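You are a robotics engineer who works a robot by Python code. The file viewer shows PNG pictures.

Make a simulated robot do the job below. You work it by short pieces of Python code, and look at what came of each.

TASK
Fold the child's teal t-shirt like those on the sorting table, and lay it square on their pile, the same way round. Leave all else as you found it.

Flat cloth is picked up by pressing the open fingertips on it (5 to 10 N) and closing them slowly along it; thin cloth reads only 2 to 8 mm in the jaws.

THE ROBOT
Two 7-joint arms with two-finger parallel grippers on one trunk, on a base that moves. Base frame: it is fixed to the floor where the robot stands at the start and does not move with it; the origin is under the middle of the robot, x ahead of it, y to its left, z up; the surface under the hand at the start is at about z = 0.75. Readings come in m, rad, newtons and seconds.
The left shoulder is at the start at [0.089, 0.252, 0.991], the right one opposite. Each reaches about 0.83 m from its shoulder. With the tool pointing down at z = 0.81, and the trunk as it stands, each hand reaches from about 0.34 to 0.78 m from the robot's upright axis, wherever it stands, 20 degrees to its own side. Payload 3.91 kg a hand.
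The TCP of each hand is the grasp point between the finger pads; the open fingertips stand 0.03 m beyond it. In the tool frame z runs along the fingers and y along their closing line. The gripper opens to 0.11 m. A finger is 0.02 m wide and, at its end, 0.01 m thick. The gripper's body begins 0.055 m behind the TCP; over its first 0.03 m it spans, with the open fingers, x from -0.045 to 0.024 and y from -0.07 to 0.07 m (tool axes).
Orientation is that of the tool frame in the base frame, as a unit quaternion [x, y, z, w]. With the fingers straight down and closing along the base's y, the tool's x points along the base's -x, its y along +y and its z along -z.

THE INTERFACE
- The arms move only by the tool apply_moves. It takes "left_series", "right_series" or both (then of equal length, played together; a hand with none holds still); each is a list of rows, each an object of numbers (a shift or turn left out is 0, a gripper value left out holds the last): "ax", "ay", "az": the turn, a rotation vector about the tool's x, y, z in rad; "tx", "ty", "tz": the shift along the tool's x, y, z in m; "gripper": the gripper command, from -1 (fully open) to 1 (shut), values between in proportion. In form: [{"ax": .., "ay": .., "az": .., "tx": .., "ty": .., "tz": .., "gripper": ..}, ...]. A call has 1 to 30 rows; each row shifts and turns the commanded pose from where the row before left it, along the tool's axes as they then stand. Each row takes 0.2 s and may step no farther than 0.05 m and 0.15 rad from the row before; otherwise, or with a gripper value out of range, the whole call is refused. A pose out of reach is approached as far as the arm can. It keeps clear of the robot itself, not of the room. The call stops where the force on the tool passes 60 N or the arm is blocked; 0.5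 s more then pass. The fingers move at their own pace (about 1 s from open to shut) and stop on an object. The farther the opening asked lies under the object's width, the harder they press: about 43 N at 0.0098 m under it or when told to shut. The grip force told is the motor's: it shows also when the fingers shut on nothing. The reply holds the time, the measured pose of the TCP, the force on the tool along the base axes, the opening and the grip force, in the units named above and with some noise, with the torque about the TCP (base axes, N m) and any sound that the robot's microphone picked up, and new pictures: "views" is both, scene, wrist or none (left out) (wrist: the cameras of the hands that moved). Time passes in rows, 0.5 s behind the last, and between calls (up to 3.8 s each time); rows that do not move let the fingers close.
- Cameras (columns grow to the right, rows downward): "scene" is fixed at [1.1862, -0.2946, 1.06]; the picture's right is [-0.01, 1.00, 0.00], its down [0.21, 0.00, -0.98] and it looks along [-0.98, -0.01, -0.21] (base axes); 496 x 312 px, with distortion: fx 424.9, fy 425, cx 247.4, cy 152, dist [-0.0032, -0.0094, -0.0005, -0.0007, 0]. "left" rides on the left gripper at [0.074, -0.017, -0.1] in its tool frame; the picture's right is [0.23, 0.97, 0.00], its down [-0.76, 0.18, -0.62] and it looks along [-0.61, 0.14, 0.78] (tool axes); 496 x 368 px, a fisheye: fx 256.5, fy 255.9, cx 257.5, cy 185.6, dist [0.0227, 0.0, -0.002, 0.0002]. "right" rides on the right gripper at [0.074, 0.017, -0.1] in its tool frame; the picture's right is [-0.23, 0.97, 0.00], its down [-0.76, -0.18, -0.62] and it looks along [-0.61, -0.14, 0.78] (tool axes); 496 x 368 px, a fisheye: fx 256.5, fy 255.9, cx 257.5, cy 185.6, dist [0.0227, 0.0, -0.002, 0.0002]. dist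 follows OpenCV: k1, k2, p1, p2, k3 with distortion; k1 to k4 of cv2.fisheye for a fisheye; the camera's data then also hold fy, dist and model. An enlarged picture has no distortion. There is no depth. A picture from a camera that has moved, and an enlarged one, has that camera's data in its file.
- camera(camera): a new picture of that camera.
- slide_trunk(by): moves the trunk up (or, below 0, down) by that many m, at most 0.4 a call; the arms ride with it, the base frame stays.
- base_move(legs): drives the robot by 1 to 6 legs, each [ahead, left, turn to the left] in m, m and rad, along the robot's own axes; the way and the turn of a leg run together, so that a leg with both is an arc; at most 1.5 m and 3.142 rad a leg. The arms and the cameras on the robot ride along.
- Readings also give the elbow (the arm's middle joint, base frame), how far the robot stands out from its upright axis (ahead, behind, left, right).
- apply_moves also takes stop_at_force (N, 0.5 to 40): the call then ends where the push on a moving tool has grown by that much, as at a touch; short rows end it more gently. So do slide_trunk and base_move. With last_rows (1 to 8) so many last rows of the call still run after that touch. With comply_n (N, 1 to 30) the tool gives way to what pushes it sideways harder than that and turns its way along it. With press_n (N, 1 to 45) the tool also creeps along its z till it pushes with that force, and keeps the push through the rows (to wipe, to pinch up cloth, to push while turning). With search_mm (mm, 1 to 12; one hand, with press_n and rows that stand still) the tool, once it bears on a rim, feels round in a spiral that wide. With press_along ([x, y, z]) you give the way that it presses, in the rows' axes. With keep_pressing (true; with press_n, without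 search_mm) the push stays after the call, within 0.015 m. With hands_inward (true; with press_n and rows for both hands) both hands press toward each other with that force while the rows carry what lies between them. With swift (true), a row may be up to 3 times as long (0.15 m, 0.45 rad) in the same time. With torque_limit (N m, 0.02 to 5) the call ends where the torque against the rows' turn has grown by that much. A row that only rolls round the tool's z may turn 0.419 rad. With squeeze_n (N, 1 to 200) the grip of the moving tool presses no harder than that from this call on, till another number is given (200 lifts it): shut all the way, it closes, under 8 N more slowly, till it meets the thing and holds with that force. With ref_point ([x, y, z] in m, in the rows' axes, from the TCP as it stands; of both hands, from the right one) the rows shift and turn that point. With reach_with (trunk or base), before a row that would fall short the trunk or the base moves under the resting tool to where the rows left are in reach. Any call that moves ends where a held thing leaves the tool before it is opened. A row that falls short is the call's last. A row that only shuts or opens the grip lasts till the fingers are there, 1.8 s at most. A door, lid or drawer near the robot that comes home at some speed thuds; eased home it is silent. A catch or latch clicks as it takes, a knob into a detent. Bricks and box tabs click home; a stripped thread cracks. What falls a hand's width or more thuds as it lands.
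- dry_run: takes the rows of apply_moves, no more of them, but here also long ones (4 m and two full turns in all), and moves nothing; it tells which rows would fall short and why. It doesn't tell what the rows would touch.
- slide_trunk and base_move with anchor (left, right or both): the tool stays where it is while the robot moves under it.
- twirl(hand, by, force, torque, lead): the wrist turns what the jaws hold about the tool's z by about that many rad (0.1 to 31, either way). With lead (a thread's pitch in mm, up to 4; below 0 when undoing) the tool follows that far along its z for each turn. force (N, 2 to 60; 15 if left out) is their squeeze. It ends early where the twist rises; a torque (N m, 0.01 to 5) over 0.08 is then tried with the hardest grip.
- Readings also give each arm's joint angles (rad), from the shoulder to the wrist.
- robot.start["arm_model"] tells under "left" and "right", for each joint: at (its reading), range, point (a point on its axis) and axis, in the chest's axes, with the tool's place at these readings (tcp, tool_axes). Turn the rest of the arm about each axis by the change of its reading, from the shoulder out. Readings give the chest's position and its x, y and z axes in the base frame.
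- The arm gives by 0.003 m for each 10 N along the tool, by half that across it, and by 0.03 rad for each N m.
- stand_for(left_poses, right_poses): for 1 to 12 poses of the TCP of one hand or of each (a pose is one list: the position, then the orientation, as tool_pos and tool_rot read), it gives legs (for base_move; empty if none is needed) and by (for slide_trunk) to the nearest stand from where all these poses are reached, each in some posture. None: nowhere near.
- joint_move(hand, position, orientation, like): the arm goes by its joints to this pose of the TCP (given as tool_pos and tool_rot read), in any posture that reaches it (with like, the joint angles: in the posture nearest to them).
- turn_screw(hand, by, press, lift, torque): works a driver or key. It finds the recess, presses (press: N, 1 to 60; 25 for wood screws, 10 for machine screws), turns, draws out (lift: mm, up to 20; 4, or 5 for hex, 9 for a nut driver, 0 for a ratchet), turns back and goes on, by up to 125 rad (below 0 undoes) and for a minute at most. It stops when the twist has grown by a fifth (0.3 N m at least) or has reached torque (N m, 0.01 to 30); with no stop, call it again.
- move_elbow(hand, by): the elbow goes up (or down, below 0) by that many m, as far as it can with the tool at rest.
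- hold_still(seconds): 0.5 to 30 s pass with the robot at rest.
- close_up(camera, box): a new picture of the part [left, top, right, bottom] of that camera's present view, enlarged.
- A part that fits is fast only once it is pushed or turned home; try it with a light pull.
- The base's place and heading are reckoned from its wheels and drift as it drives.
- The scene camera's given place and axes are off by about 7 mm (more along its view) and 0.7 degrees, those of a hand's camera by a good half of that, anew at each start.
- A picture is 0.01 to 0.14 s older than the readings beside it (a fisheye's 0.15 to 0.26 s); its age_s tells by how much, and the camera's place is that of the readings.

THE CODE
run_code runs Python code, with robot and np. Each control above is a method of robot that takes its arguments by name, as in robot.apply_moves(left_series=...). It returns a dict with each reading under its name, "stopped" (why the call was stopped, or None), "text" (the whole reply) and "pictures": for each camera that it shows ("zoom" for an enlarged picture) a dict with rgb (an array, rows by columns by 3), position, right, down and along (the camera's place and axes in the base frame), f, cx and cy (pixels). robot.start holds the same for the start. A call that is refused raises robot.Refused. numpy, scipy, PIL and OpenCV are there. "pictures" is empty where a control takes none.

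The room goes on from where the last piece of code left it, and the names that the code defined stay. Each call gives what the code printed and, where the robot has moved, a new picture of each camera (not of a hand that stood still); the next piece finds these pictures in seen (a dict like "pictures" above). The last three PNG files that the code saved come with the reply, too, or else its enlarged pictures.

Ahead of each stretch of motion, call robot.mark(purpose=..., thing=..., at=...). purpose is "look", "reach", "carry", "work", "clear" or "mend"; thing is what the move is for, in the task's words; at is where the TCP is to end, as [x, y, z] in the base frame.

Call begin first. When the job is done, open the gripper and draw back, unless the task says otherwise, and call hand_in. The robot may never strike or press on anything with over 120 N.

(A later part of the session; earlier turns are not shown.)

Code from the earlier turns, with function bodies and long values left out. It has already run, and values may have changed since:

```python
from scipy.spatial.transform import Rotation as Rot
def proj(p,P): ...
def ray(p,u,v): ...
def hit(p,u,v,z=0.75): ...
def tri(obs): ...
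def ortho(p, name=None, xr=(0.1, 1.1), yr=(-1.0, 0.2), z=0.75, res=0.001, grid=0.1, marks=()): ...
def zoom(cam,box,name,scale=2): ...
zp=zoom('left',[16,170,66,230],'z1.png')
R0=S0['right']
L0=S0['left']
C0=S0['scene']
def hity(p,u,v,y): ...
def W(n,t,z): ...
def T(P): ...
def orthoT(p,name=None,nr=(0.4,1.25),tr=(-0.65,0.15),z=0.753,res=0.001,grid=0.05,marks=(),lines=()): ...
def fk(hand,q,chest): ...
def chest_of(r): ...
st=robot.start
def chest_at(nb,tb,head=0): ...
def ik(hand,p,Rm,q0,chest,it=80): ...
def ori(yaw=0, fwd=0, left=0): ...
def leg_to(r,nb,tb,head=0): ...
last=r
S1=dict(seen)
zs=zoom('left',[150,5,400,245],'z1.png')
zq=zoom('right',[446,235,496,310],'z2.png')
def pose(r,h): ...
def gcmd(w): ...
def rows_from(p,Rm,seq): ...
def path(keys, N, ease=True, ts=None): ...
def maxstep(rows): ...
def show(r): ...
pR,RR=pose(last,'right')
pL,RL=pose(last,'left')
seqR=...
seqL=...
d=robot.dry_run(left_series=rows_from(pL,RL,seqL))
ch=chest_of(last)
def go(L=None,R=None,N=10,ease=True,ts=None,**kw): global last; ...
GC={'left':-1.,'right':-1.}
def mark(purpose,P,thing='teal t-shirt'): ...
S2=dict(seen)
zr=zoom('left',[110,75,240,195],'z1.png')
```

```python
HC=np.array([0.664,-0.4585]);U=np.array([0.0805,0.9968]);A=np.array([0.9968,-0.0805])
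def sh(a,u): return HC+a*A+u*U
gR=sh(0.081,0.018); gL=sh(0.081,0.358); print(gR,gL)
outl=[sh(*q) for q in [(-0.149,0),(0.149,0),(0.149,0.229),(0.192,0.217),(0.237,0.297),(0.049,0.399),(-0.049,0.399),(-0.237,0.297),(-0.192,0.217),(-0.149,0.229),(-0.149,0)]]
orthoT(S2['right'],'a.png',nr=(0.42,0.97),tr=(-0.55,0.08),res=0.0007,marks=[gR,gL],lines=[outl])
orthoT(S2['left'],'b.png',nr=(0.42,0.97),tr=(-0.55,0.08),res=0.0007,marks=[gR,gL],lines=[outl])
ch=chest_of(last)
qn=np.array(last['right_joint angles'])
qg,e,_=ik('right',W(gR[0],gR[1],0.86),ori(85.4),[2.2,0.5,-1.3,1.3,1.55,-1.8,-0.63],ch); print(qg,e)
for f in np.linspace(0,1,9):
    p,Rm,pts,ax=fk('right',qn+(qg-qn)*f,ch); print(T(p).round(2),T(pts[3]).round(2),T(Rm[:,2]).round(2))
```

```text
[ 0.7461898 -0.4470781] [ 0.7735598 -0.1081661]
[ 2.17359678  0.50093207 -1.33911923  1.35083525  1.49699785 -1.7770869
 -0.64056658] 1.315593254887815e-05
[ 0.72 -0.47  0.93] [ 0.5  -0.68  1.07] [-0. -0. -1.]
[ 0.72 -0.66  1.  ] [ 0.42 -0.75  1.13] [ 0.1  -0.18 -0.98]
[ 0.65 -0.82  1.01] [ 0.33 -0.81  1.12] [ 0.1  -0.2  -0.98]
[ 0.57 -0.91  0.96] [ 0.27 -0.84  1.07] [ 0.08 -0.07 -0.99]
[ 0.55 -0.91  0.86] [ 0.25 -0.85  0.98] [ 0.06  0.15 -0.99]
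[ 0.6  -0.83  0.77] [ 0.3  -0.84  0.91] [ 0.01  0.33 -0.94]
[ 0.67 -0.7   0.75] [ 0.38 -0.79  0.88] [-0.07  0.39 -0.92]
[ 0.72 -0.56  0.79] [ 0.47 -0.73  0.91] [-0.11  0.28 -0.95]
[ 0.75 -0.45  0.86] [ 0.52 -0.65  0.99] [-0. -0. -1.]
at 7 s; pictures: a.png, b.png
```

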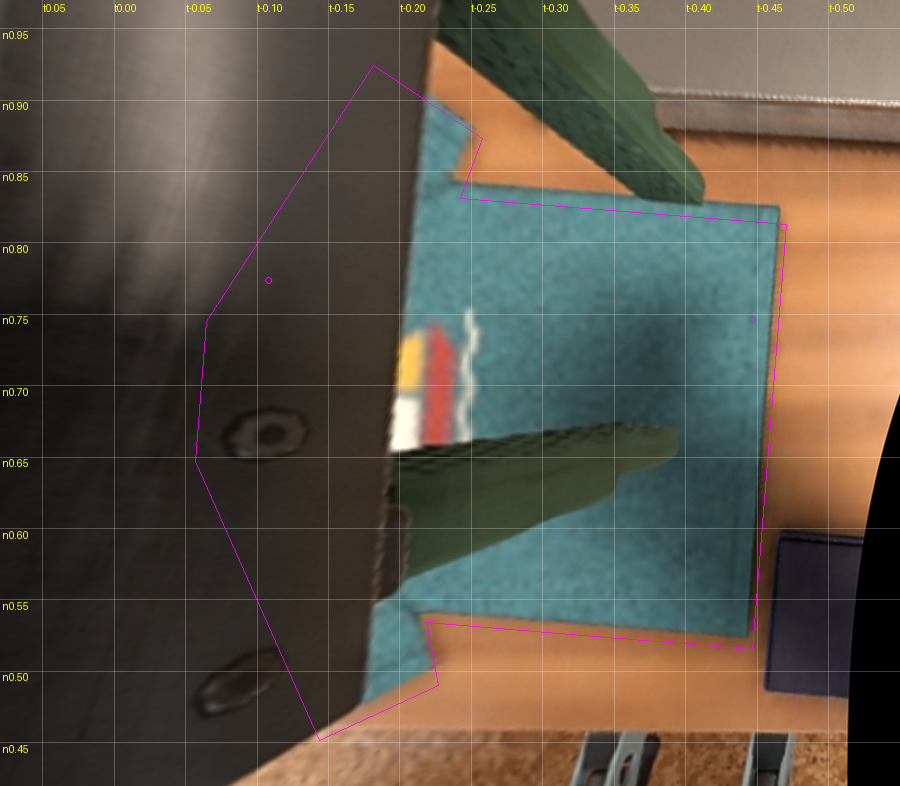

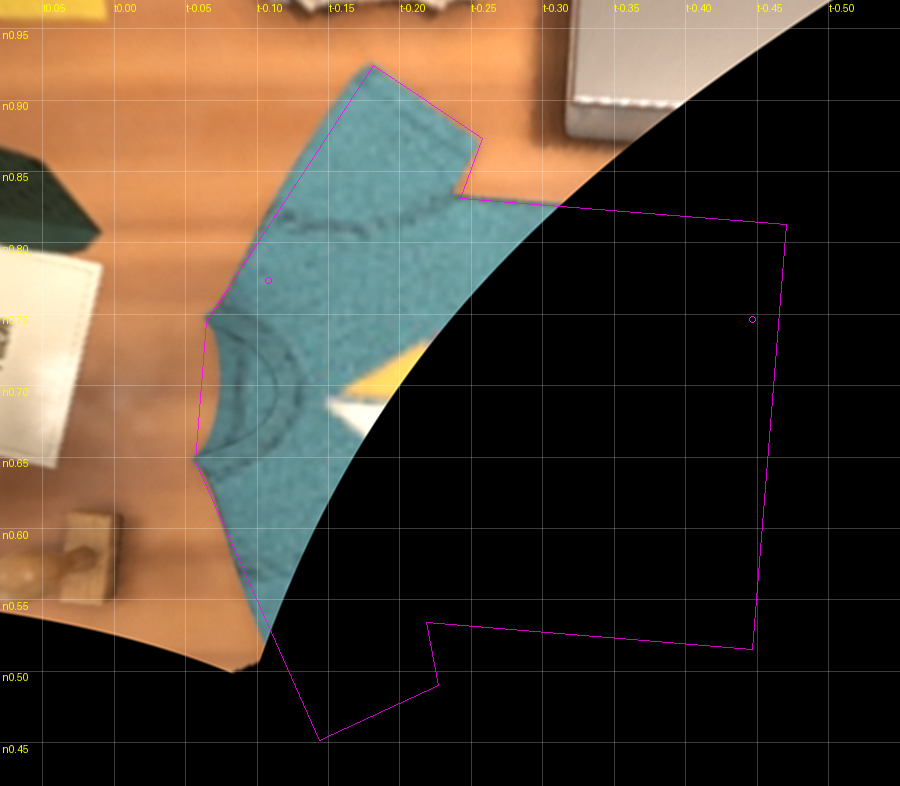

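```python
r=robot.camera(camera='right'); R2=r['pictures']['right']; print(R2['position'],S2['right']['position'],R2['age_s'])
orthoT(R2,'a.png',nr=(0.42,0.97),tr=(-0.55,0.08),res=0.0007,marks=[gR,gL],lines=[outl])
def jpath(hand,qa,qb,ch,n=9,pr=False):
    pa=fk(hand,qa,ch)[0];pb=fk(hand,qb,ch)[0]; dev=0;zm=9;ez=9
    for f in np.linspace(0,1,n):
        p,Rm,pts,ax=fk(hand,qa+(qb-qa)*f,ch)
        d=pb-pa; s=np.clip((p-pa)@d/(d@d),0,1); dev=max(dev,np.linalg.norm(p-pa-s*d)); zm=min(zm,p[2]); ez=min(ez,pts[3][2])
        if pr: print(T(p).round(2),T(pts[3]).round(2),T(Rm[:,2]).round(2))
    return round(dev,3),round(zm,3),round(ez,3)
for mid in[(0.55,-0.62,0.95),(0.52,-0.66,0.95),(0.55,-0.7,0.95),(0.58,-0.6,0.95)]:
  for q1 in (1.5,2.0,2.4):
    qm,e,_=ik('right',W(*mid),ori(86),[q1,1.35,0.84-q1,2.3,1.6,-1.8,0.2],ch)
    print(mid,q1,qm.round(2),round(e,4),jpath('right',qn,qm,ch),jpath('right',qm,qg,ch))
```

```text
[ 0.4267 -0.7714  1.03  ] [ 0.4267 -0.7714  1.03  ] 0.257
(0.55, -0.62, 0.95) 1.5 [ 2.23  1.22 -1.11  2.08  1.83 -1.99 -0.58] 0.0003 (np.float64(0.207), np.float64(0.929), np.float64(0.985)) (np.float64(0.022), np.float64(0.86), np.float64(0.989))
(0.55, -0.62, 0.95) 2.0 [ 2.23  1.22 -1.11  2.08  1.83 -1.99 -0.58] 0.0002 (np.float64(0.207), np.float64(0.929), np.float64(0.985)) (np.float64(0.022), np.float64(0.86), np.float64(0.989))
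(0.55, -0.62, 0.95) 2.4 [ 2.51  1.25 -1.44  2.08  1.87 -1.89 -0.61] 0.0001 (np.float64(0.217), np.float64(0.929), np.float64(0.999)) (np.float64(0.033), np.float64(0.86), np.float64(0.989))
(0.52, -0.66, 0.95) 1.5 [ 2.18  1.37 -1.04  2.13  1.85 -1.99 -0.68] 0.0043 (np.float64(0.171), np.float64(0.929), np.float64(0.999)) (np.float64(0.03), np.float64(0.86), np.float64(0.989))
(0.52, -0.66, 0.95) 2.0 [ 2.22  1.38 -1.09  2.13  1.86 -1.99 -0.68] 0.0013 (np.float64(0.172), np.float64(0.929), np.float64(1.0)) (np.float64(0.032), np.float64(0.86), np.float64(0.989))
(0.52, -0.66, 0.95) 2.4 [ 2.53  1.4  -1.42  2.13  1.88 -1.93 -0.7 ] 0.0 (np.float64(0.185), np.float64(0.929), np.float64(1.004)) (np.float64(0.044), np.float64(0.86), np.float64(0.989))
(0.55, -0.7, 0.95) 1.5 [ 2.22  1.38 -1.12  1.97  1.77 -1.99 -0.86] 0.0055 (np.float64(0.167), np.float64(0.929), np.float64(0.999)) (np.float64(0.032), np.float64(0.86), np.float64(0.989))
(0.55, -0.7, 0.95) 2.0 [ 2.26  1.38 -1.16  1.97  1.77 -1.99 -0.86] 0.0023 (np.float64(0.168), np.float64(0.929), np.float64(1.0)) (np.float64(0.034), np.float64(0.86), np.float64(0.989))
(0.55, -0.7, 0.95) 2.4 [ 2.51  1.39 -1.44  1.97  1.8  -1.94 -0.87] 0.0 (np.float64(0.18), np.float64(0.929), np.float64(1.002)) (np.float64(0.043), np.float64(0.86), np.float64(0.989))
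(0.58, -0.6, 0.95) 1.5 [ 2.24  1.11 -1.13  1.99  1.79 -1.99 -0.56] 0.0002 (np.float64(0.239), np.float64(0.92), np.float64(0.975)) (np.float64(0.016), np.float64(0.86), np.float64(0.989))
(0.58, -0.6, 0.95) 2.0 [ 2.24  1.11 -1.13  1.99  1.79 -1.99 -0.56] 0.0002 (np.float64(0.239), np.float64(0.92), np.float64(0.975)) (np.float64(0.016), np.float64(0.86), np.float64(0.989))
(0.58, -0.6, 0.95) 2.4 [ 2.49  1.14 -1.45  1.99  1.85 -1.87 -0.59] 0.0001 (np.float64(0.246), np.float64(0.915), np.float64(0.991)) (np.float64(0.026), np.float64(0.86), np.float64(0.989))
at 7 s; pictures: a.png
```

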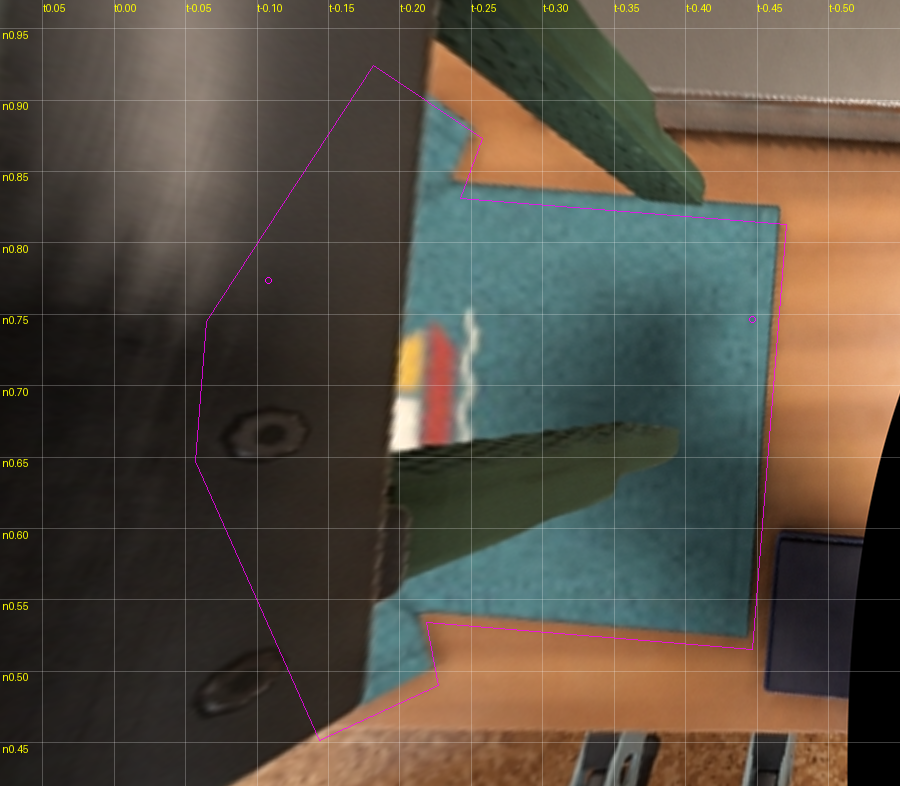

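```python
from scipy.optimize import least_squares
def fromortho(p,c,r,res,n1,t1,z=0.753): return tuple(proj(p,W(n1-r*res,t1-c*res,z)))
def sc(d,s): return {k:((v[0]+0.5)/s-0.5,(v[1]+0.5)/s-0.5) for k,v in d.items()}
OB=[]
OB.append(('left',0,L0,sc(dict(sail=(235,330),na=(226,78),nsl=(230,14),nn=(362,345),fa=(119,429),fsl=(99,453),i1=(702,245),i2=(847,346),i3=(709,510),i4=(574,432),t1=(497,413),t2=(612,513)),3)))
OB.append(('right',0,R0,sc(dict(sail=(977,680),na=(957,421),nsl=(957,342),hn=(422,310),nn=(1146,642),i1=(1462,452),a1=(92,205)),3)))
OB.append(('scene',0,C0,sc(dict(sail=(542,783),na=(590,666),nsl=(600,640),hn=(324,610),nn=(738,792),fn=(632,888),fa=(182,889),fsl=(90,914),i1=(1086,719),i2=(1276,750),i3=(1268,879),i4=(1036,835),t1=(930,829),t2=(1137,902),a1=(191,562)),3)))
OB.append(('left',1,zs,sc(dict(hn=(198,198),hf=(132,723),na=(667,377),nsl=(675,287),fa=(448,805),fsl=(420,838),sail=(655,665),nn=(821,642),t1=(965,667)),2)))
OB.append(('right',1,R2,{k:fromortho(R2,*v,0.0007,0.97,0.08) for k,v in dict(hn=(748,637),hf=(779,207),na=(419,612),fa=(454,179),nsl=(436,665),fsl=(471,129)).items()}))
OB.append(('left',1,S2['left'],{k:fromortho(S2['left'],*v,0.0007,0.97,0.08) for k,v in dict(nn=(194,459),fn=(206,316),sail=(326,402),fa=(455,192),fsl=(476,138),t1=(55,467)).items()}))
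OB.append(('right',1,S1['right'],dict(a1=(352,89.5))))
OB.append(('left',0,zp,sc(dict(rn=(355,303),rc=(170,312),cn=(492,241)),2)))
OB.append(('right',1,zq,sc(dict(rn=(463,360),ln=(857,323),lc=(990,360),cn=(450,277)),2)))
OB.append(('left',1,zr,sc(dict(rn=(478,283),rc=(320,245),ln=(783,532),lc=(845,680),cn=(568,247)),2)))
names=sorted({k for o in OB for k in o[3]})
flat=[k for k in names if k[0] in 'ita' and k[1].isdigit()]; shirt=['sail','na','nsl','nn','fa','fsl','hn','hf','fn']
def adj(p,c,b=None):
    q=dict(p); M=np.stack([p['right'],p['down'],p['along']],1)
    pos=p['position']+M@c[:3]; M=M@Rot.from_rotvec(c[3:6]).as_matrix()
    if b is not None:
        Rz=Rot.from_euler('z',b[2]).as_matrix(); pos=Rz@pos+[b[0],b[1],0]; M=Rz@M
    q['position']=pos; q['right'],q['down'],q['along']=M.T; return q
FT={'right':(R0,[(495,470),(532,543),(1060,360),(1063,440)]),'left':(L0,[(492,322),(492,412),(1062,450),(1026,518)])}
def resid(x,pr=False):
    C={'left':x[:6],'right':x[6:12],'scene':x[12:18]}; b=x[18:21]; zt=x[21]; hw=x[22]; P=dict(zip(names,x[23:].reshape(-1,3))); out=[]
    for cam,s,p,d in OB:
        # frame after the drive is the reference: start pictures and the scene camera get the offset b
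        q=adj(p,C[cam],b if s==0 else None); sg=0.7*max(1,p['f']/300)
        e=np.array([(proj(q,P[k])-uv)/sg for k,uv in d.items()]); out+=list(e.ravel())
        if pr: print(cam,s,np.abs(e).max().round(1))
    for cam,(p,uv) in FT.items():
        tp,tR=pose(st,cam); q=adj(p,C[cam])
        for (sx,sy),w in zip([(1,-1),(-1,-1),(1,1),(-1,1)],uv):
            e=(proj(q,tp+tR@np.array([sx*hw,sy*0.055,0.03]))-(np.array(w)+0.5)/3+0.5)/2.0; out+=list(e)
            if pr: print(' ft',cam,e.round(1))
    for k in flat: out.append((P[k][2]-zt)/0.0005)
    for k in shirt: out.append((P[k][2]-zt-0.003)/0.0015)
    out+=list(x[:12]/np.tile([.003]*3+[.005]*3,2))+list(x[12:18]/([.005]*3+[.008]*3))+list(b/[.004,.004,.008])+[(zt-0.75)/0.005]
    return np.array(out)
P0=[]
for k in names:
    o=[(p,*d[k]) for _,_,p,d in OB if k in d]; P0.append(hit(*o[0],0.753 if k in flat+shirt else 0.775))
sol=least_squares(resid,np.r_[np.zeros(21),0.75,0.009,np.ravel(P0)],loss='soft_l1'); x=sol.x; resid(x,True)
print(x[:23].round(4)); CAL={'left':x[:6].copy(),'right':x[6:12].copy(),'scene':x[12:18].copy()}; BOFF=x[18:21].copy()
PT=dict(zip(names,T(x[23:].reshape(-1,3)))); 
for k in PT: print(k,PT[k].round(4))
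```

```text
left 0 1.7
right 0 2.2
scene 0 1.1
left 1 2.6
right 1 1.4
left 1 1.6
right 1 0.6
left 0 0.4
right 1 0.7
left 1 0.6
 ft right [1.2 0.1]
 ft right [ 0.8 -0.2]
 ft right [-0.9  0.3]
 ft right [-1.1  1. ]
 ft left [-0.1  1. ]
 ft left [-0.9  0.2]
 ft left [-3.8 -0.5]
 ft left [-3.7  0.1]
[-1.000e-04  4.000e-03  1.700e-03 -3.600e-03  3.900e-03 -9.500e-03
 -1.600e-03 -1.300e-03  2.600e-03 -1.200e-03  1.000e-02 -6.900e-03
  3.200e-03  1.100e-03 -3.000e-04 -3.500e-03 -7.800e-03 -1.040e-02
 -1.600e-03 -2.000e-03 -3.200e-03  7.486e-01  9.300e-03]
a1 [ 0.4789 -0.6252  0.7488]
cn [ 0.9679 -0.2238  0.7571]
fa [ 0.8425 -0.235   0.7501]
fn [ 0.753  -0.058   0.7492]
fsl [ 0.8775 -0.2497  0.7528]
hf [ 0.8236 -0.4647  0.7521]
hn [ 0.5231 -0.4455  0.7507]
i1 [0.4778 0.0955 0.7487]
i2 [0.4774 0.1992 0.7487]
i3 [0.625  0.2019 0.7487]
i4 [0.6275 0.097  0.7485]
lc [ 0.9932 -0.0967  0.7838]
ln [ 0.9684 -0.1409  0.781 ]
na [ 0.5374 -0.2123  0.7499]
nn [ 0.6509 -0.0519  0.7506]
nsl [ 0.5009 -0.2257  0.7513]
rc [ 1.0015 -0.2642  0.7806]
rn [ 0.9772 -0.2333  0.778 ]
sail [ 0.6922 -0.1451  0.7517]
t1 [0.6445 0.0485 0.7487]
t2 [0.6681 0.15   0.7485]
at 7 s; pictures: none, as the robot has not moved
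```

```python
def cal(p,cam): return adj(p,CAL[cam],BOFF if cam=='scene' else None)
_zoom=zoom
def zoom(cam,box,name,scale=2): return cal(_zoom(cam,box,name,scale),cam)
def snap(cam): return cal(robot.camera(camera=cam)['pictures'][cam],cam)
HC=np.array([0.673,-0.455]);U=np.array([0.072,0.9974]);A=np.array([0.9974,-0.072])
gR=sh(0.081,0.018); gL=sh(0.081,0.360); print(gR,gL)
def quat(Rm): return [float(v) for v in Rot.from_matrix(Rm).as_quat()]
Pm=W(0.53,-0.66,0.94)
qm,e,_=ik('right',Pm,ori(86),[2.4,1.35,-1.5,2.3,1.6,-1.8,0.2],ch); print(qm,e,jpath('right',qn,qm,ch))
mark('mend',Pm)
last=robot.joint_move(hand='right',position=[float(v) for v in Pm],orientation=quat(ori(86)),like=[float(v) for v in qm]); show(last)
```

```text
[ 0.7550854 -0.4428788] [ 0.7797094 -0.101768 ]
[ 2.47651175  1.38441077 -1.40980406  2.11053604  1.84659485 -1.90847895
 -0.71266641] 1.9351857926950044e-05 (np.float64(0.19), np.float64(0.928), np.float64(1.002))
t 13.9 stopped None
left tcp [ 0.7398 -0.1785  1.0119] tip [ 0.7491 -0.1784  0.9834] z [ 0.31  0.   -0.95] y [-0.55  0.82 -0.17] F [ 0.2 -0.4 -0.3] w 0.0896 0.0 q [2.576, 0.333, -1.518, 1.363, -1.531, 1.651, -1.51]
right tcp [ 0.5298 -0.6594  0.9395] tip [ 0.5299 -0.6595  0.9095] z [ 0. -0. -1.] y [-1.    0.07 -0.  ] F [-0.2  0.7 -0.5] w 0.0701 0.1 q [2.52, 1.389, -1.457, 2.11, 1.847, -1.899, -0.719]
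at 14 s; pictures: scene, right
```

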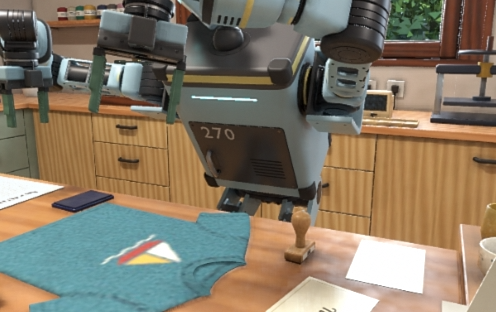

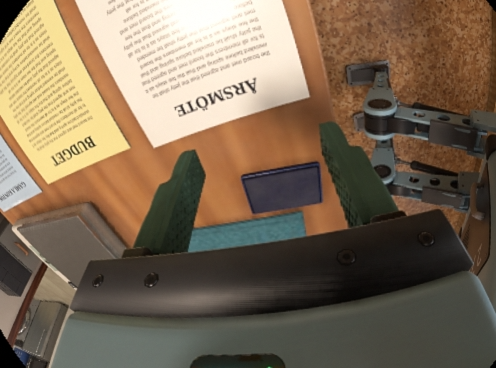

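```python
YW=90-4.1
mark('reach',W(*gL,0.795))
kw=dict(L=[(W(gL[0]-0.005,gL[1]-0.01,0.86),ori(YW-5,2),gcmd(0.055)),(W(*gL,0.795),ori(YW),gcmd(0.05))],R=[(W(gR[0]-0.025,gR[1]-0.025,0.85),ori(YW),gcmd(0.055)),(W(*gR,0.795),ori(YW),gcmd(0.05))],N=13,ts=[0,0.75,1])
go(dry=True,**kw); go(**kw)
```

```text
every row is in reach
t 17.3 stopped None
left tcp [ 0.7803 -0.1     0.7921] tip [ 0.7802 -0.1002  0.7621] z [-0.01 -0.   -1.  ] y [-1.    0.07  0.  ] F [-0.7  0.6 -0.4] w 0.0501 0.0 q [2.215, 0.374, -1.628, 1.108, -1.532, 1.529, -0.922]
right tcp [ 0.7552 -0.4425  0.7953] tip [ 0.755  -0.4425  0.7653] z [-0.  0. -1.] y [-1.    0.07  0.  ] F [-0.2  0.1  0. ] w 0.0503 0.1 q [2.213, 0.496, -1.609, 1.314, 1.593, -1.543, -0.672]
  > left joints allow a turn about the tool's z of: [2.094, -3.84]
  > right joints allow a turn about the tool's z of: [3.665, -2.269]
at 17 s; pictures: scene, right, left
```

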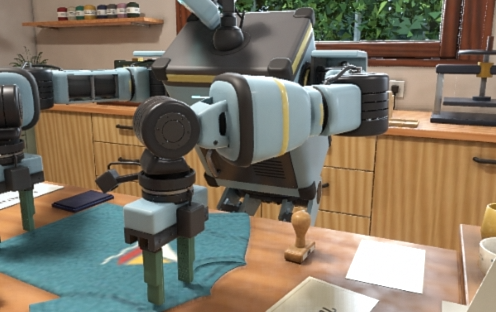

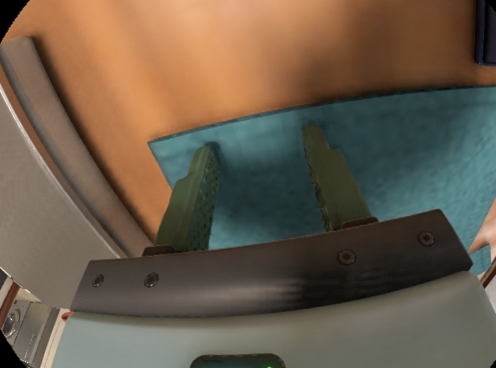

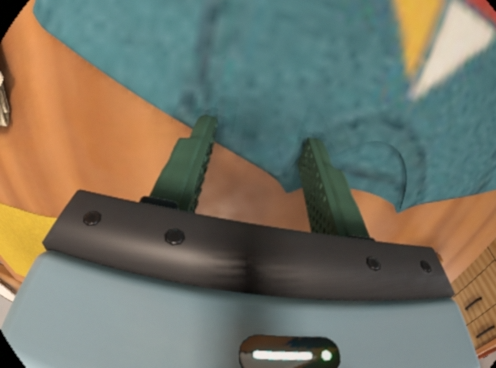

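```python
def tips(r,h,w=None):
    p,Rm=pose(r,h); w=r[h+'_grip_width'] if w is None else w; out=[]
    for s in(-1,1):
        out.append([T(p+Rm@np.array([x,s*y,0.03])) for x,y in[(-.01,w/2),(.01,w/2),(.01,w/2+.01),(-.01,w/2+.01),(-.01,w/2)]])
    return out
orthoT(snap('left'),'a.png',nr=(0.62,0.95),tr=(-0.2,0.0),z=0.752,res=0.0004,lines=tips(last,'left'))
orthoT(snap('right'),'b.png',nr=(0.62,0.9),tr=(-0.52,-0.36),z=0.752,res=0.0004,lines=tips(last,'right'))
z=zoom('right',[135,100,235,180],'z1.png')
```

```text
at 17 s; pictures: a.png, b.png, z1.png
```

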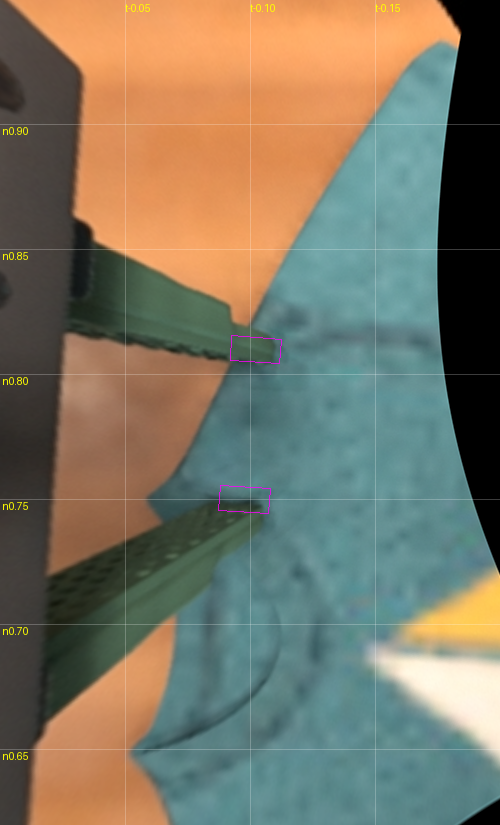

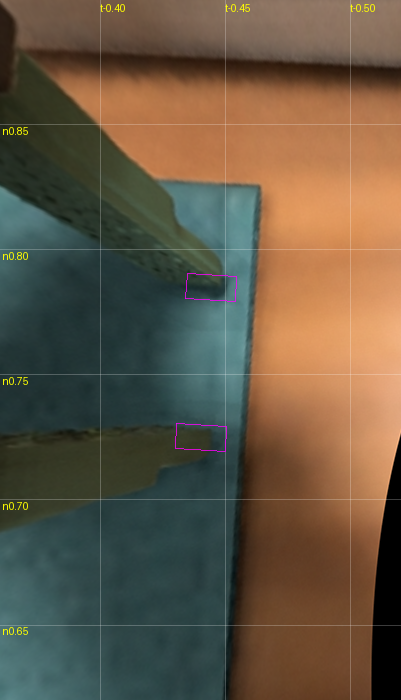

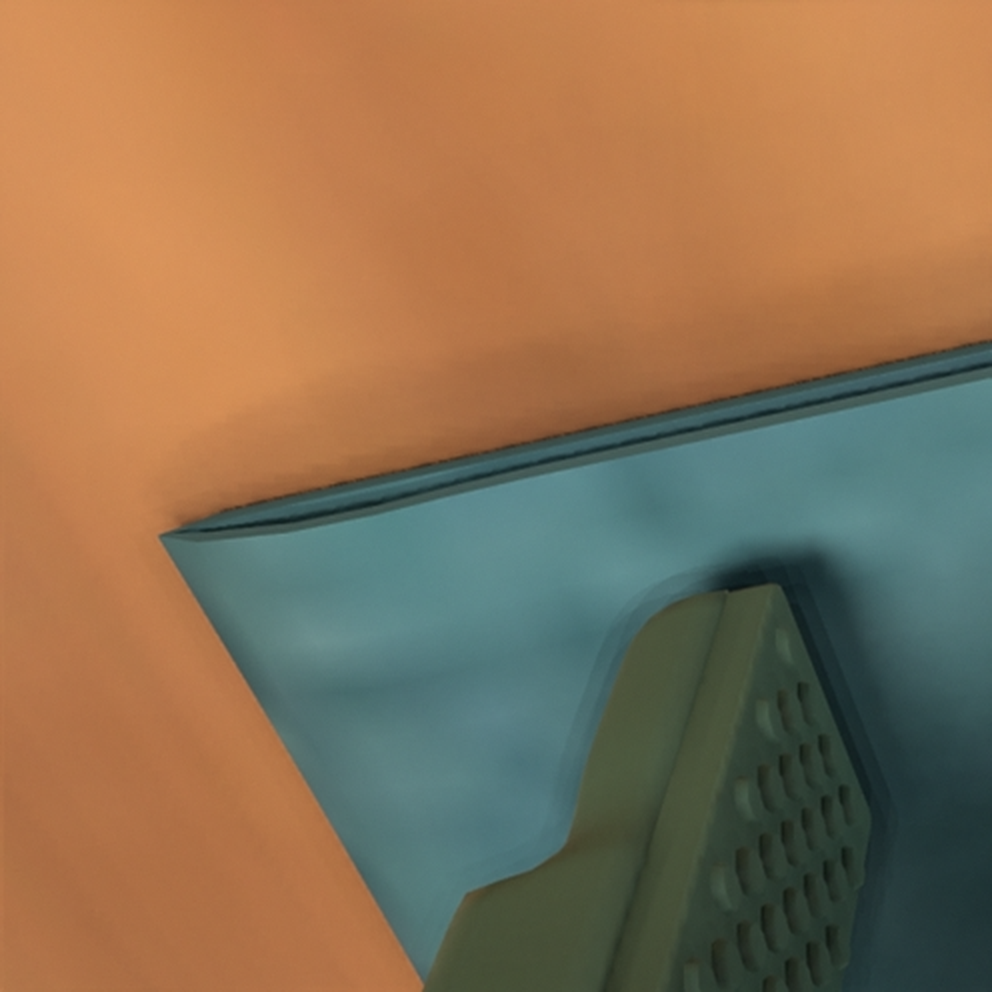

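```python
def pinch(hands,press=7,N=10,still=4,first=None):
    global last
    a={h+'_series':(first[h] if first else [])+[dict(gripper=GC[h])]*still for h in hands}
    last=robot.apply_moves(**a,press_n=press); show(last)
    if last['stopped']: return
    a={h+'_series':[dict(gripper=float(g)) for g in np.linspace(GC[h],1,N+1)[1:]]+[dict(gripper=1.)]*2 for h in hands}
    last=robot.apply_moves(**a,press_n=press); show(last)
    for h in hands: GC[h]=1.
def to_rows(h,seq): 
    p,Rm=pose(last,h); return rows_from(p,Rm,seq)
gL2=gL+[0.0,-0.003]
mark('work',W(*gL2,0.781))
first={'left':to_rows('left',[(W(*gL2,0.788),ori(YW)),(W(*gL2,0.785),ori(YW))]),'right':to_rows('right',[(W(*gR,0.789),ori(YW)),(W(*gR,0.785),ori(YW))])}
pinch(['left','right'],first=first)
z=zoom('right',[190,90,330,200],'z1.png'); z=zoom('left',[190,80,330,200],'z2.png')
```

```text
t 18.6 stopped None
left tcp [ 0.7802 -0.1065  0.7817] tip [ 0.7803 -0.1065  0.7517] z [ 0.  0. -1.] y [-1.    0.07 -0.  ] F [0.6 0.8 8.6] w 0.0502 0.0 q [2.199, 0.365, -1.635, 1.11, -1.546, 1.51, -0.904]
right tcp [ 0.7545 -0.4449  0.7821] tip [ 0.7546 -0.4448  0.7521] z [ 0.  0. -1.] y [-1.    0.07 -0.  ] F [-1.2 -1.   7.3] w 0.0503 0.1 q [2.189, 0.497, -1.611, 1.314, 1.571, -1.52, -0.667]
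  > left joints allow a turn about the tool's z of: [2.094, -3.84]
  > right joints allow a turn about the tool's z of: [3.665, -2.269]
t 41.9 stopped None
left tcp [ 0.7788 -0.1076  0.7827] tip [ 0.779  -0.1077  0.7527] z [ 0.01 -0.   -1.  ] y [-1.    0.07 -0.01] F [-1.3 -0.2  6.9] w 0.0059 5.8 q [2.199, 0.368, -1.634, 1.119, -1.548, 1.506, -0.899]
right tcp [ 0.7544 -0.4449  0.7822] tip [ 0.7547 -0.4449  0.7522] z [ 0.01  0.   -1.  ] y [-1.    0.07 -0.01] F [-0.5  0.9  7.6] w 0.0039 42.8 q [2.187, 0.499, -1.607, 1.319, 1.564, -1.52, -0.665]
  > left joints allow a turn about the tool's z of: [2.094, -3.84]
  > right joints allow a turn about the tool's z of: [3.665, -2.269]
at 42 s; pictures: scene, right, left, z1.png, z2.png
```

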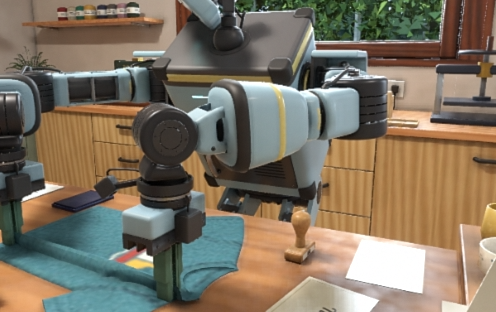

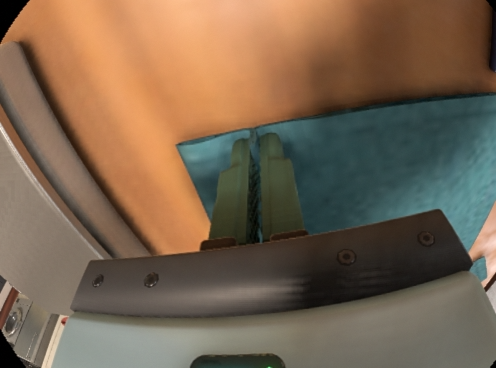

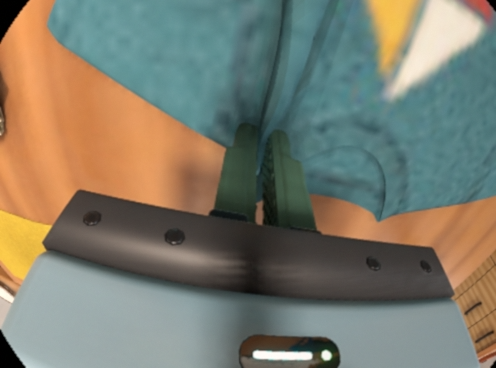

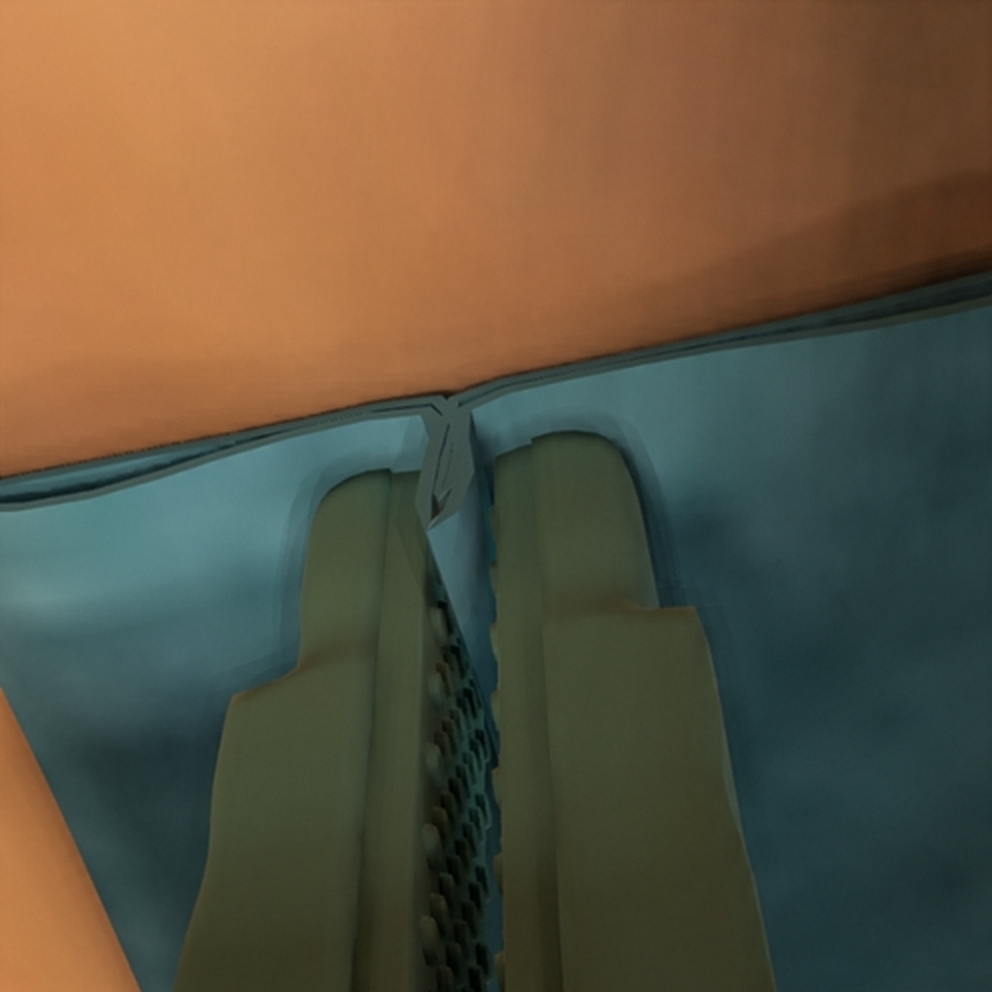

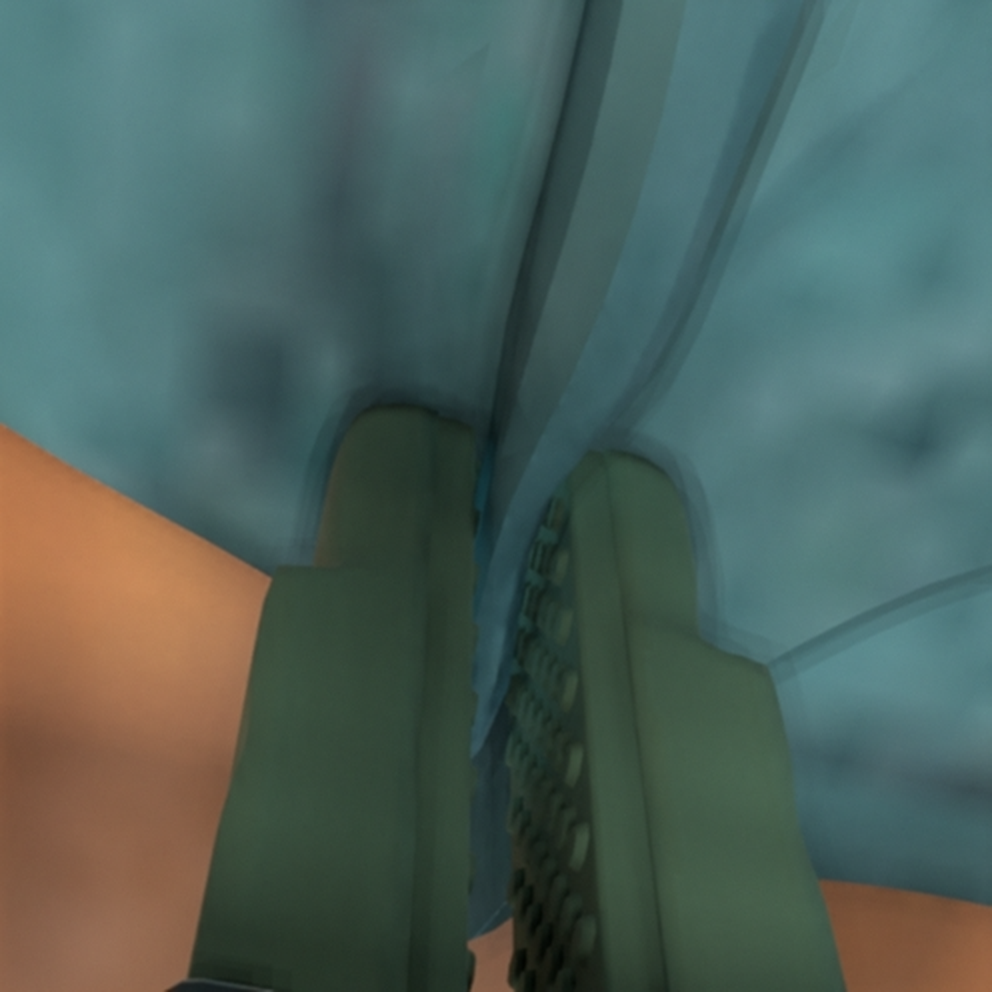

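```python
def tip(n,t,z,Rm,g=None): return (W(n,t,z)-0.03*Rm[:,2],Rm,g)
def dry2(sl,sr):
    print(robot.dry_run(left_series=to_rows('left',[s[:2] for s in sl]),right_series=to_rows('right',[s[:2] for s in sr]))['text'])
def ori2(yaw,lean=0,tilt=0):
    # yaw about up, then tilt about the tool's x, then lean about the tool's y (deg)
    return ori(yaw)@Rot.from_euler('x',tilt,degrees=True).as_matrix()@Rot.from_euler('y',lean,degrees=True).as_matrix()
print(T(ori2(180,15,0)[:,2]),T(ori2(180,0,30)[:,2]),T(ori2(90,0,30)[:,2]))
sl=[tip(0.80,-0.10,0.92,ori(88,15)),tip(0.875,-0.09,1.07,ori(90,40)),tip(0.72,-0.09,0.91,ori(90,40)),tip(0.565,-0.09,0.765,ori(90,35)),tip(0.52,-0.09,0.84,ori(90,20)),tip(0.84,-0.16,0.80,ori(90,0)),tip(0.84,-0.16,0.755,ori(90,0)),tip(0.57,-0.16,0.78,ori(90,30))]
sr=[tip(0.78,-0.44,0.92,ori(88,15)),tip(0.875,-0.43,1.07,ori(90,40)),tip(0.72,-0.43,0.91,ori(90,40)),tip(0.565,-0.43,0.765,ori(90,35)),tip(0.52,-0.43,0.84,ori(90,20)),tip(0.75,-0.43,0.80,ori(90,0)),tip(0.75,-0.43,0.755,ori(90,0)),tip(0.65,-0.43,0.78,ori(90,30))]
dry2(sl,sr)
for ln in(10,15,20):
    sl=[tip(0.6,-0.15,0.85,ori2(130,0)),tip(0.57,-0.42,0.82,ori2(180,ln)),tip(0.57,-0.42,0.755,ori2(180,ln)),tip(0.57,-0.25,0.92,ori2(180,ln)),tip(0.57,-0.09,0.78,ori2(180,ln,-35)),tip(0.57,-0.09,0.76,ori2(180,ln,0)),tip(0.6,-0.14,0.98,ori2(135,ln,-10)),tip(0.75,-0.125,0.98,ori2(90,ln,-35))]
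    sr=[tip(0.72,-0.44,0.85,ori2(130,0)),tip(0.685,-0.42,0.82,ori2(180,-ln)),tip(0.685,-0.42,0.755,ori2(180,-ln)),tip(0.685,-0.25,0.92,ori2(180,-ln)),tip(0.685,-0.09,0.78,ori2(180,-ln,-35)),tip(0.685,-0.09,0.76,ori2(180,-ln,0)),tip(0.68,-0.22,0.98,ori2(135,-ln,-10)),tip(0.75,-0.24,0.98,ori2(90,-ln,-35))]
    print(ln); dry2(sl,sr)
```

```text
[ 2.58819045e-01 -3.27579043e-17 -9.65925826e-01] [ 4.82718853e-17  5.00000000e-01 -8.66025404e-01] [ 5.00000000e-01 -1.33490452e-16 -8.66025404e-01]
left hand would fall short: row 4, 5 (row 4: joint 4 at its end (1 is at the shoulder); short by 0.021 m and 0.0 rad; another posture of the arm reaches the last pose; with reach_with the robot looks for a place from which the rows are in reach)
right hand would fall short: row 4, 5 (row 4: joint 4 at its end (1 is at the shoulder); short by 0.017 m and 0.0 rad; another posture of the arm reaches the last pose; with reach_with the robot looks for a place from which the rows are in reach)
10
left hand would fall short: row 8 (row 8: the arm would meet the other arm; short by 0.148 m and 0.785 rad; no clear posture reaches the last pose from here; it does with the base 0.1 m ahead and 0.0 to the left; with reach_with the robot looks for a place from which the rows are in reach)
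right hand would fall short: row 5, 6, 7, 8 (row 5: the arm would meet the robot's body; short by 0.187 m and 0.506 rad; no clear posture reaches the last pose from here; it does with the base 0.2 m ahead and 0.0 to the left; with reach_with the robot looks for a place from which the rows are in reach)
15
left hand would fall short: row 8 (row 8: joint 6 at its end (1 is at the shoulder); short by 0.034 m and 0.192 rad; no clear posture reaches the last pose from here; it does with the base 0.1 m ahead and 0.0 to the left; with reach_with the robot looks for a place from which the rows are in reach)
right hand would fall short: row 5, 6, 7, 8 (row 5: the arm would meet the robot's body; short by 0.199 m and 0.541 rad; no clear posture reaches the last pose from here; it does with the base 0.2 m ahead and 0.0 to the left; with reach_with the robot looks for a place from which the rows are in reach)
20
left hand would fall short: row 8 (row 8: joint 6 at its end (1 is at the shoulder); short by 0.026 m and 0.14 rad; no clear posture reaches the last pose from here; it does with the base 0.1 m ahead and 0.0 to the left; it does with the tool turned by [-0.349, -0.227, 0.314] rad about the base axes; with reach_with the robot looks for a place from which the rows are in reach)
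right hand would fall short: row 5, 6, 7, 8 (row 5: the arm would meet the robot's body; short by 0.215 m and 0.576 rad; no clear posture reaches the last pose from here; it does with the base 0.2 m ahead and 0.0 to the left; with reach_with the robot looks for a place from which the rows are in reach)
at 42 s; pictures: scene
```

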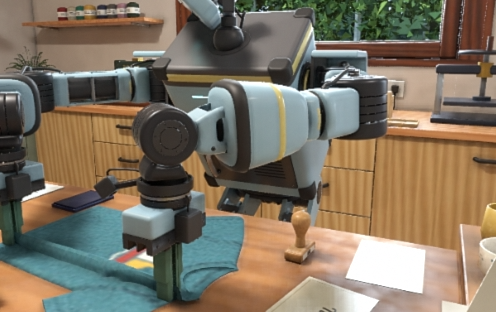

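```python
r=robot.camera(camera='left'); print({k:r[k] for k in r if 'grip' in k})
def tippos(h):
    p,Rm=pose(last,h); return T(p+0.03*Rm[:,2])
tl,tr_=tippos('left'),tippos('right'); print(np.linalg.norm(tl-tr_))
KL=[tip(tl[0]-0.002,tl[1]+0.003,0.86,ori(87,5)),tip(0.815,-0.097,0.98,ori(89,22)),tip(0.885,-0.092,1.07,ori(90,38))]
KR=[tip(tr_[0]+0.004,tr_[1]+0.002,0.86,ori(87,5)),tip(0.808,-0.436,0.98,ori(89,22)),tip(0.885,-0.431,1.07,ori(90,38))]
mark('work',KL[-1][0])
go(L=KL,R=KR,N=22,ts=[0,0.3,0.66,1],dry=True)
go(L=KL,R=KR,N=22,ts=[0,0.3,0.66,1])
```

```text
{}
0.3380961923383956
every row is in reach
t 46.9 stopped None
left tcp [ 0.8688 -0.0923  1.0883] tip [ 0.8873 -0.0924  1.0647] z [ 0.62 -0.   -0.79] y [-0.79  0.01 -0.62] F [-0.3  0.3 -0.1] w 0.0037 43.1 q [2.599, 0.316, -1.492, 0.942, -1.772, 1.414, -0.953]
right tcp [ 0.8699 -0.4303  1.0908] tip [ 0.8883 -0.4303  1.0671] z [ 0.61 -0.   -0.79] y [-0.79 -0.   -0.61] F [-0.1 -0.4 -0.1] w 0.0038 43.2 q [2.599, 0.304, -1.482, 0.935, 1.354, -1.435, -0.925]
  > left joints allow a turn about the tool's z of: [1.92, -4.014]
  > right joints allow a turn about the tool's z of: [4.014, -2.094]
at 47 s; pictures: scene, right, left
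```

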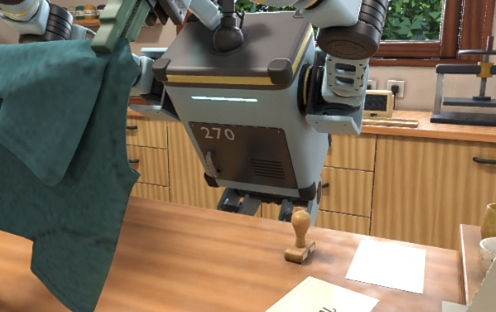

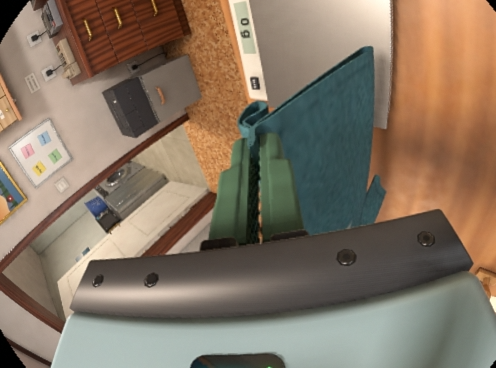

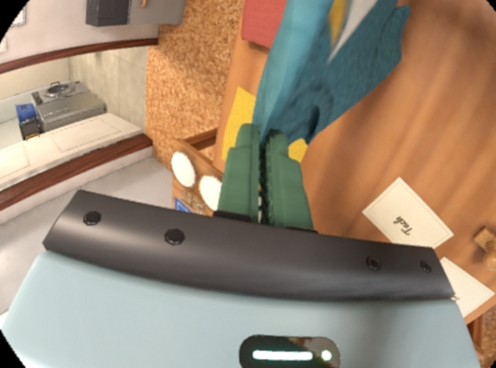

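```python
C3=snap('scene'); L3=snap('left'); R3=snap('right')
z1=zoom('scene',[0,0,250,312],'z1.png'); z2=zoom('left',[230,0,440,170],'z2.png'); z3=zoom('right',[230,30,410,230],'z3.png')
```

```text
at 48 s; pictures: z1.png, z2.png, z3.png
```

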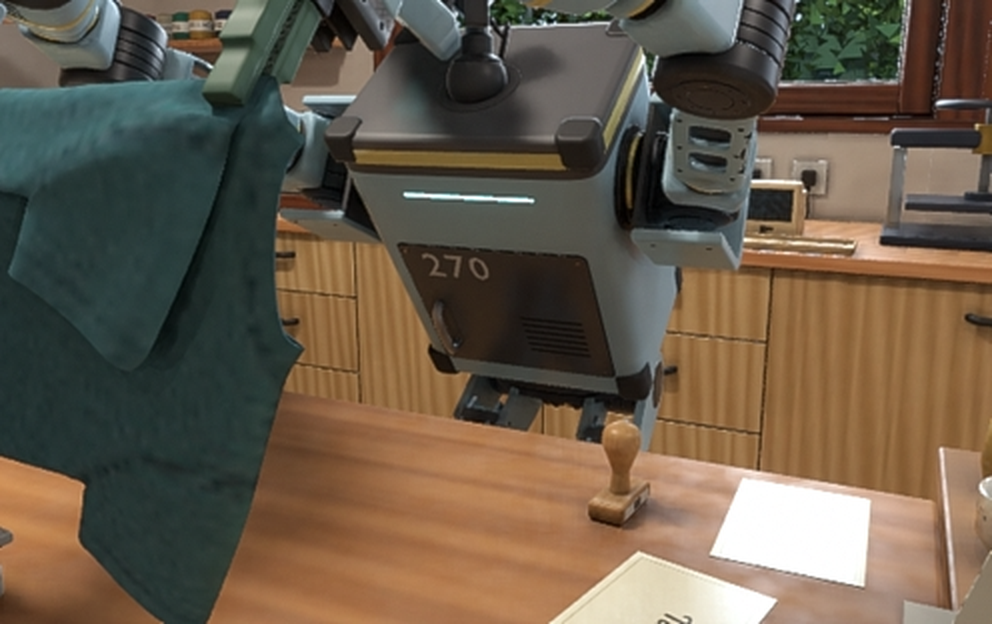

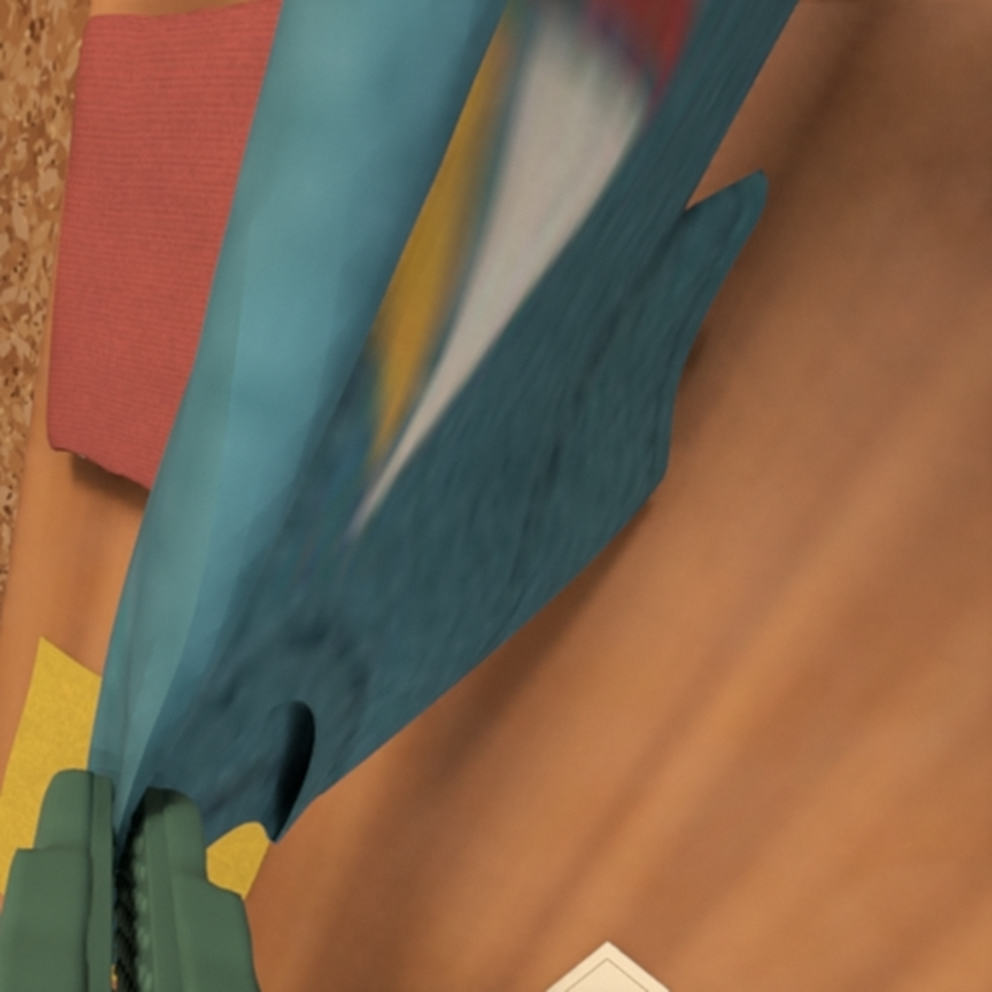

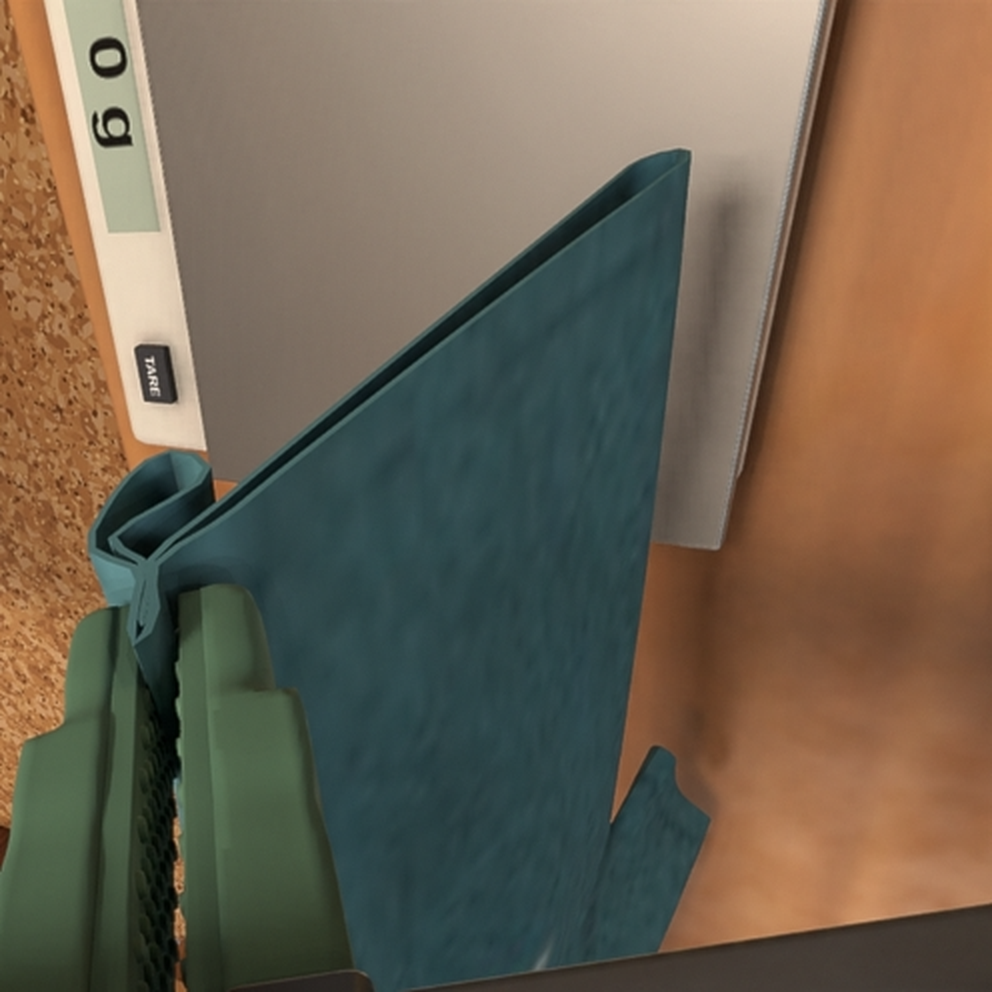

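```python
def tr2(*o):
    X,e=tri([(p,u/2,v/2) for p,u,v in o]); return T(X).round(4),e
print(tr2((z1,203,626),(z2,665,480),(z3,710,820)))
print(tr2((z1,80,537),(z2,763,172),(z3,657,747)))
print(tr2((z1,84,483),(z2,686,207),(z3,610,822)))
print(tr2((z1,303,350),(z2,277,841)))
```

```text
(array([ 0.8691, -0.1579,  0.763 ]), [array([-2.2, -1.4]), array([-3.2,  6.1]), array([ 1.7, -2.2])])
(array([ 0.8836, -0.2327,  0.8118]), [array([ 0.7, -2. ]), array([-5.2,  5.3]), array([ 0.9, -3.3])])
(array([ 0.889 , -0.2184,  0.8495]), [array([-0.1, -0.2]), array([0.2, 0.9]), array([-0.3, -0.3])])
(array([ 0.893 , -0.0502,  0.9515]), [array([ 1.1, -0.3]), array([-0.3, -1.7])])
at 48 s; pictures: none, as the robot has not moved
```

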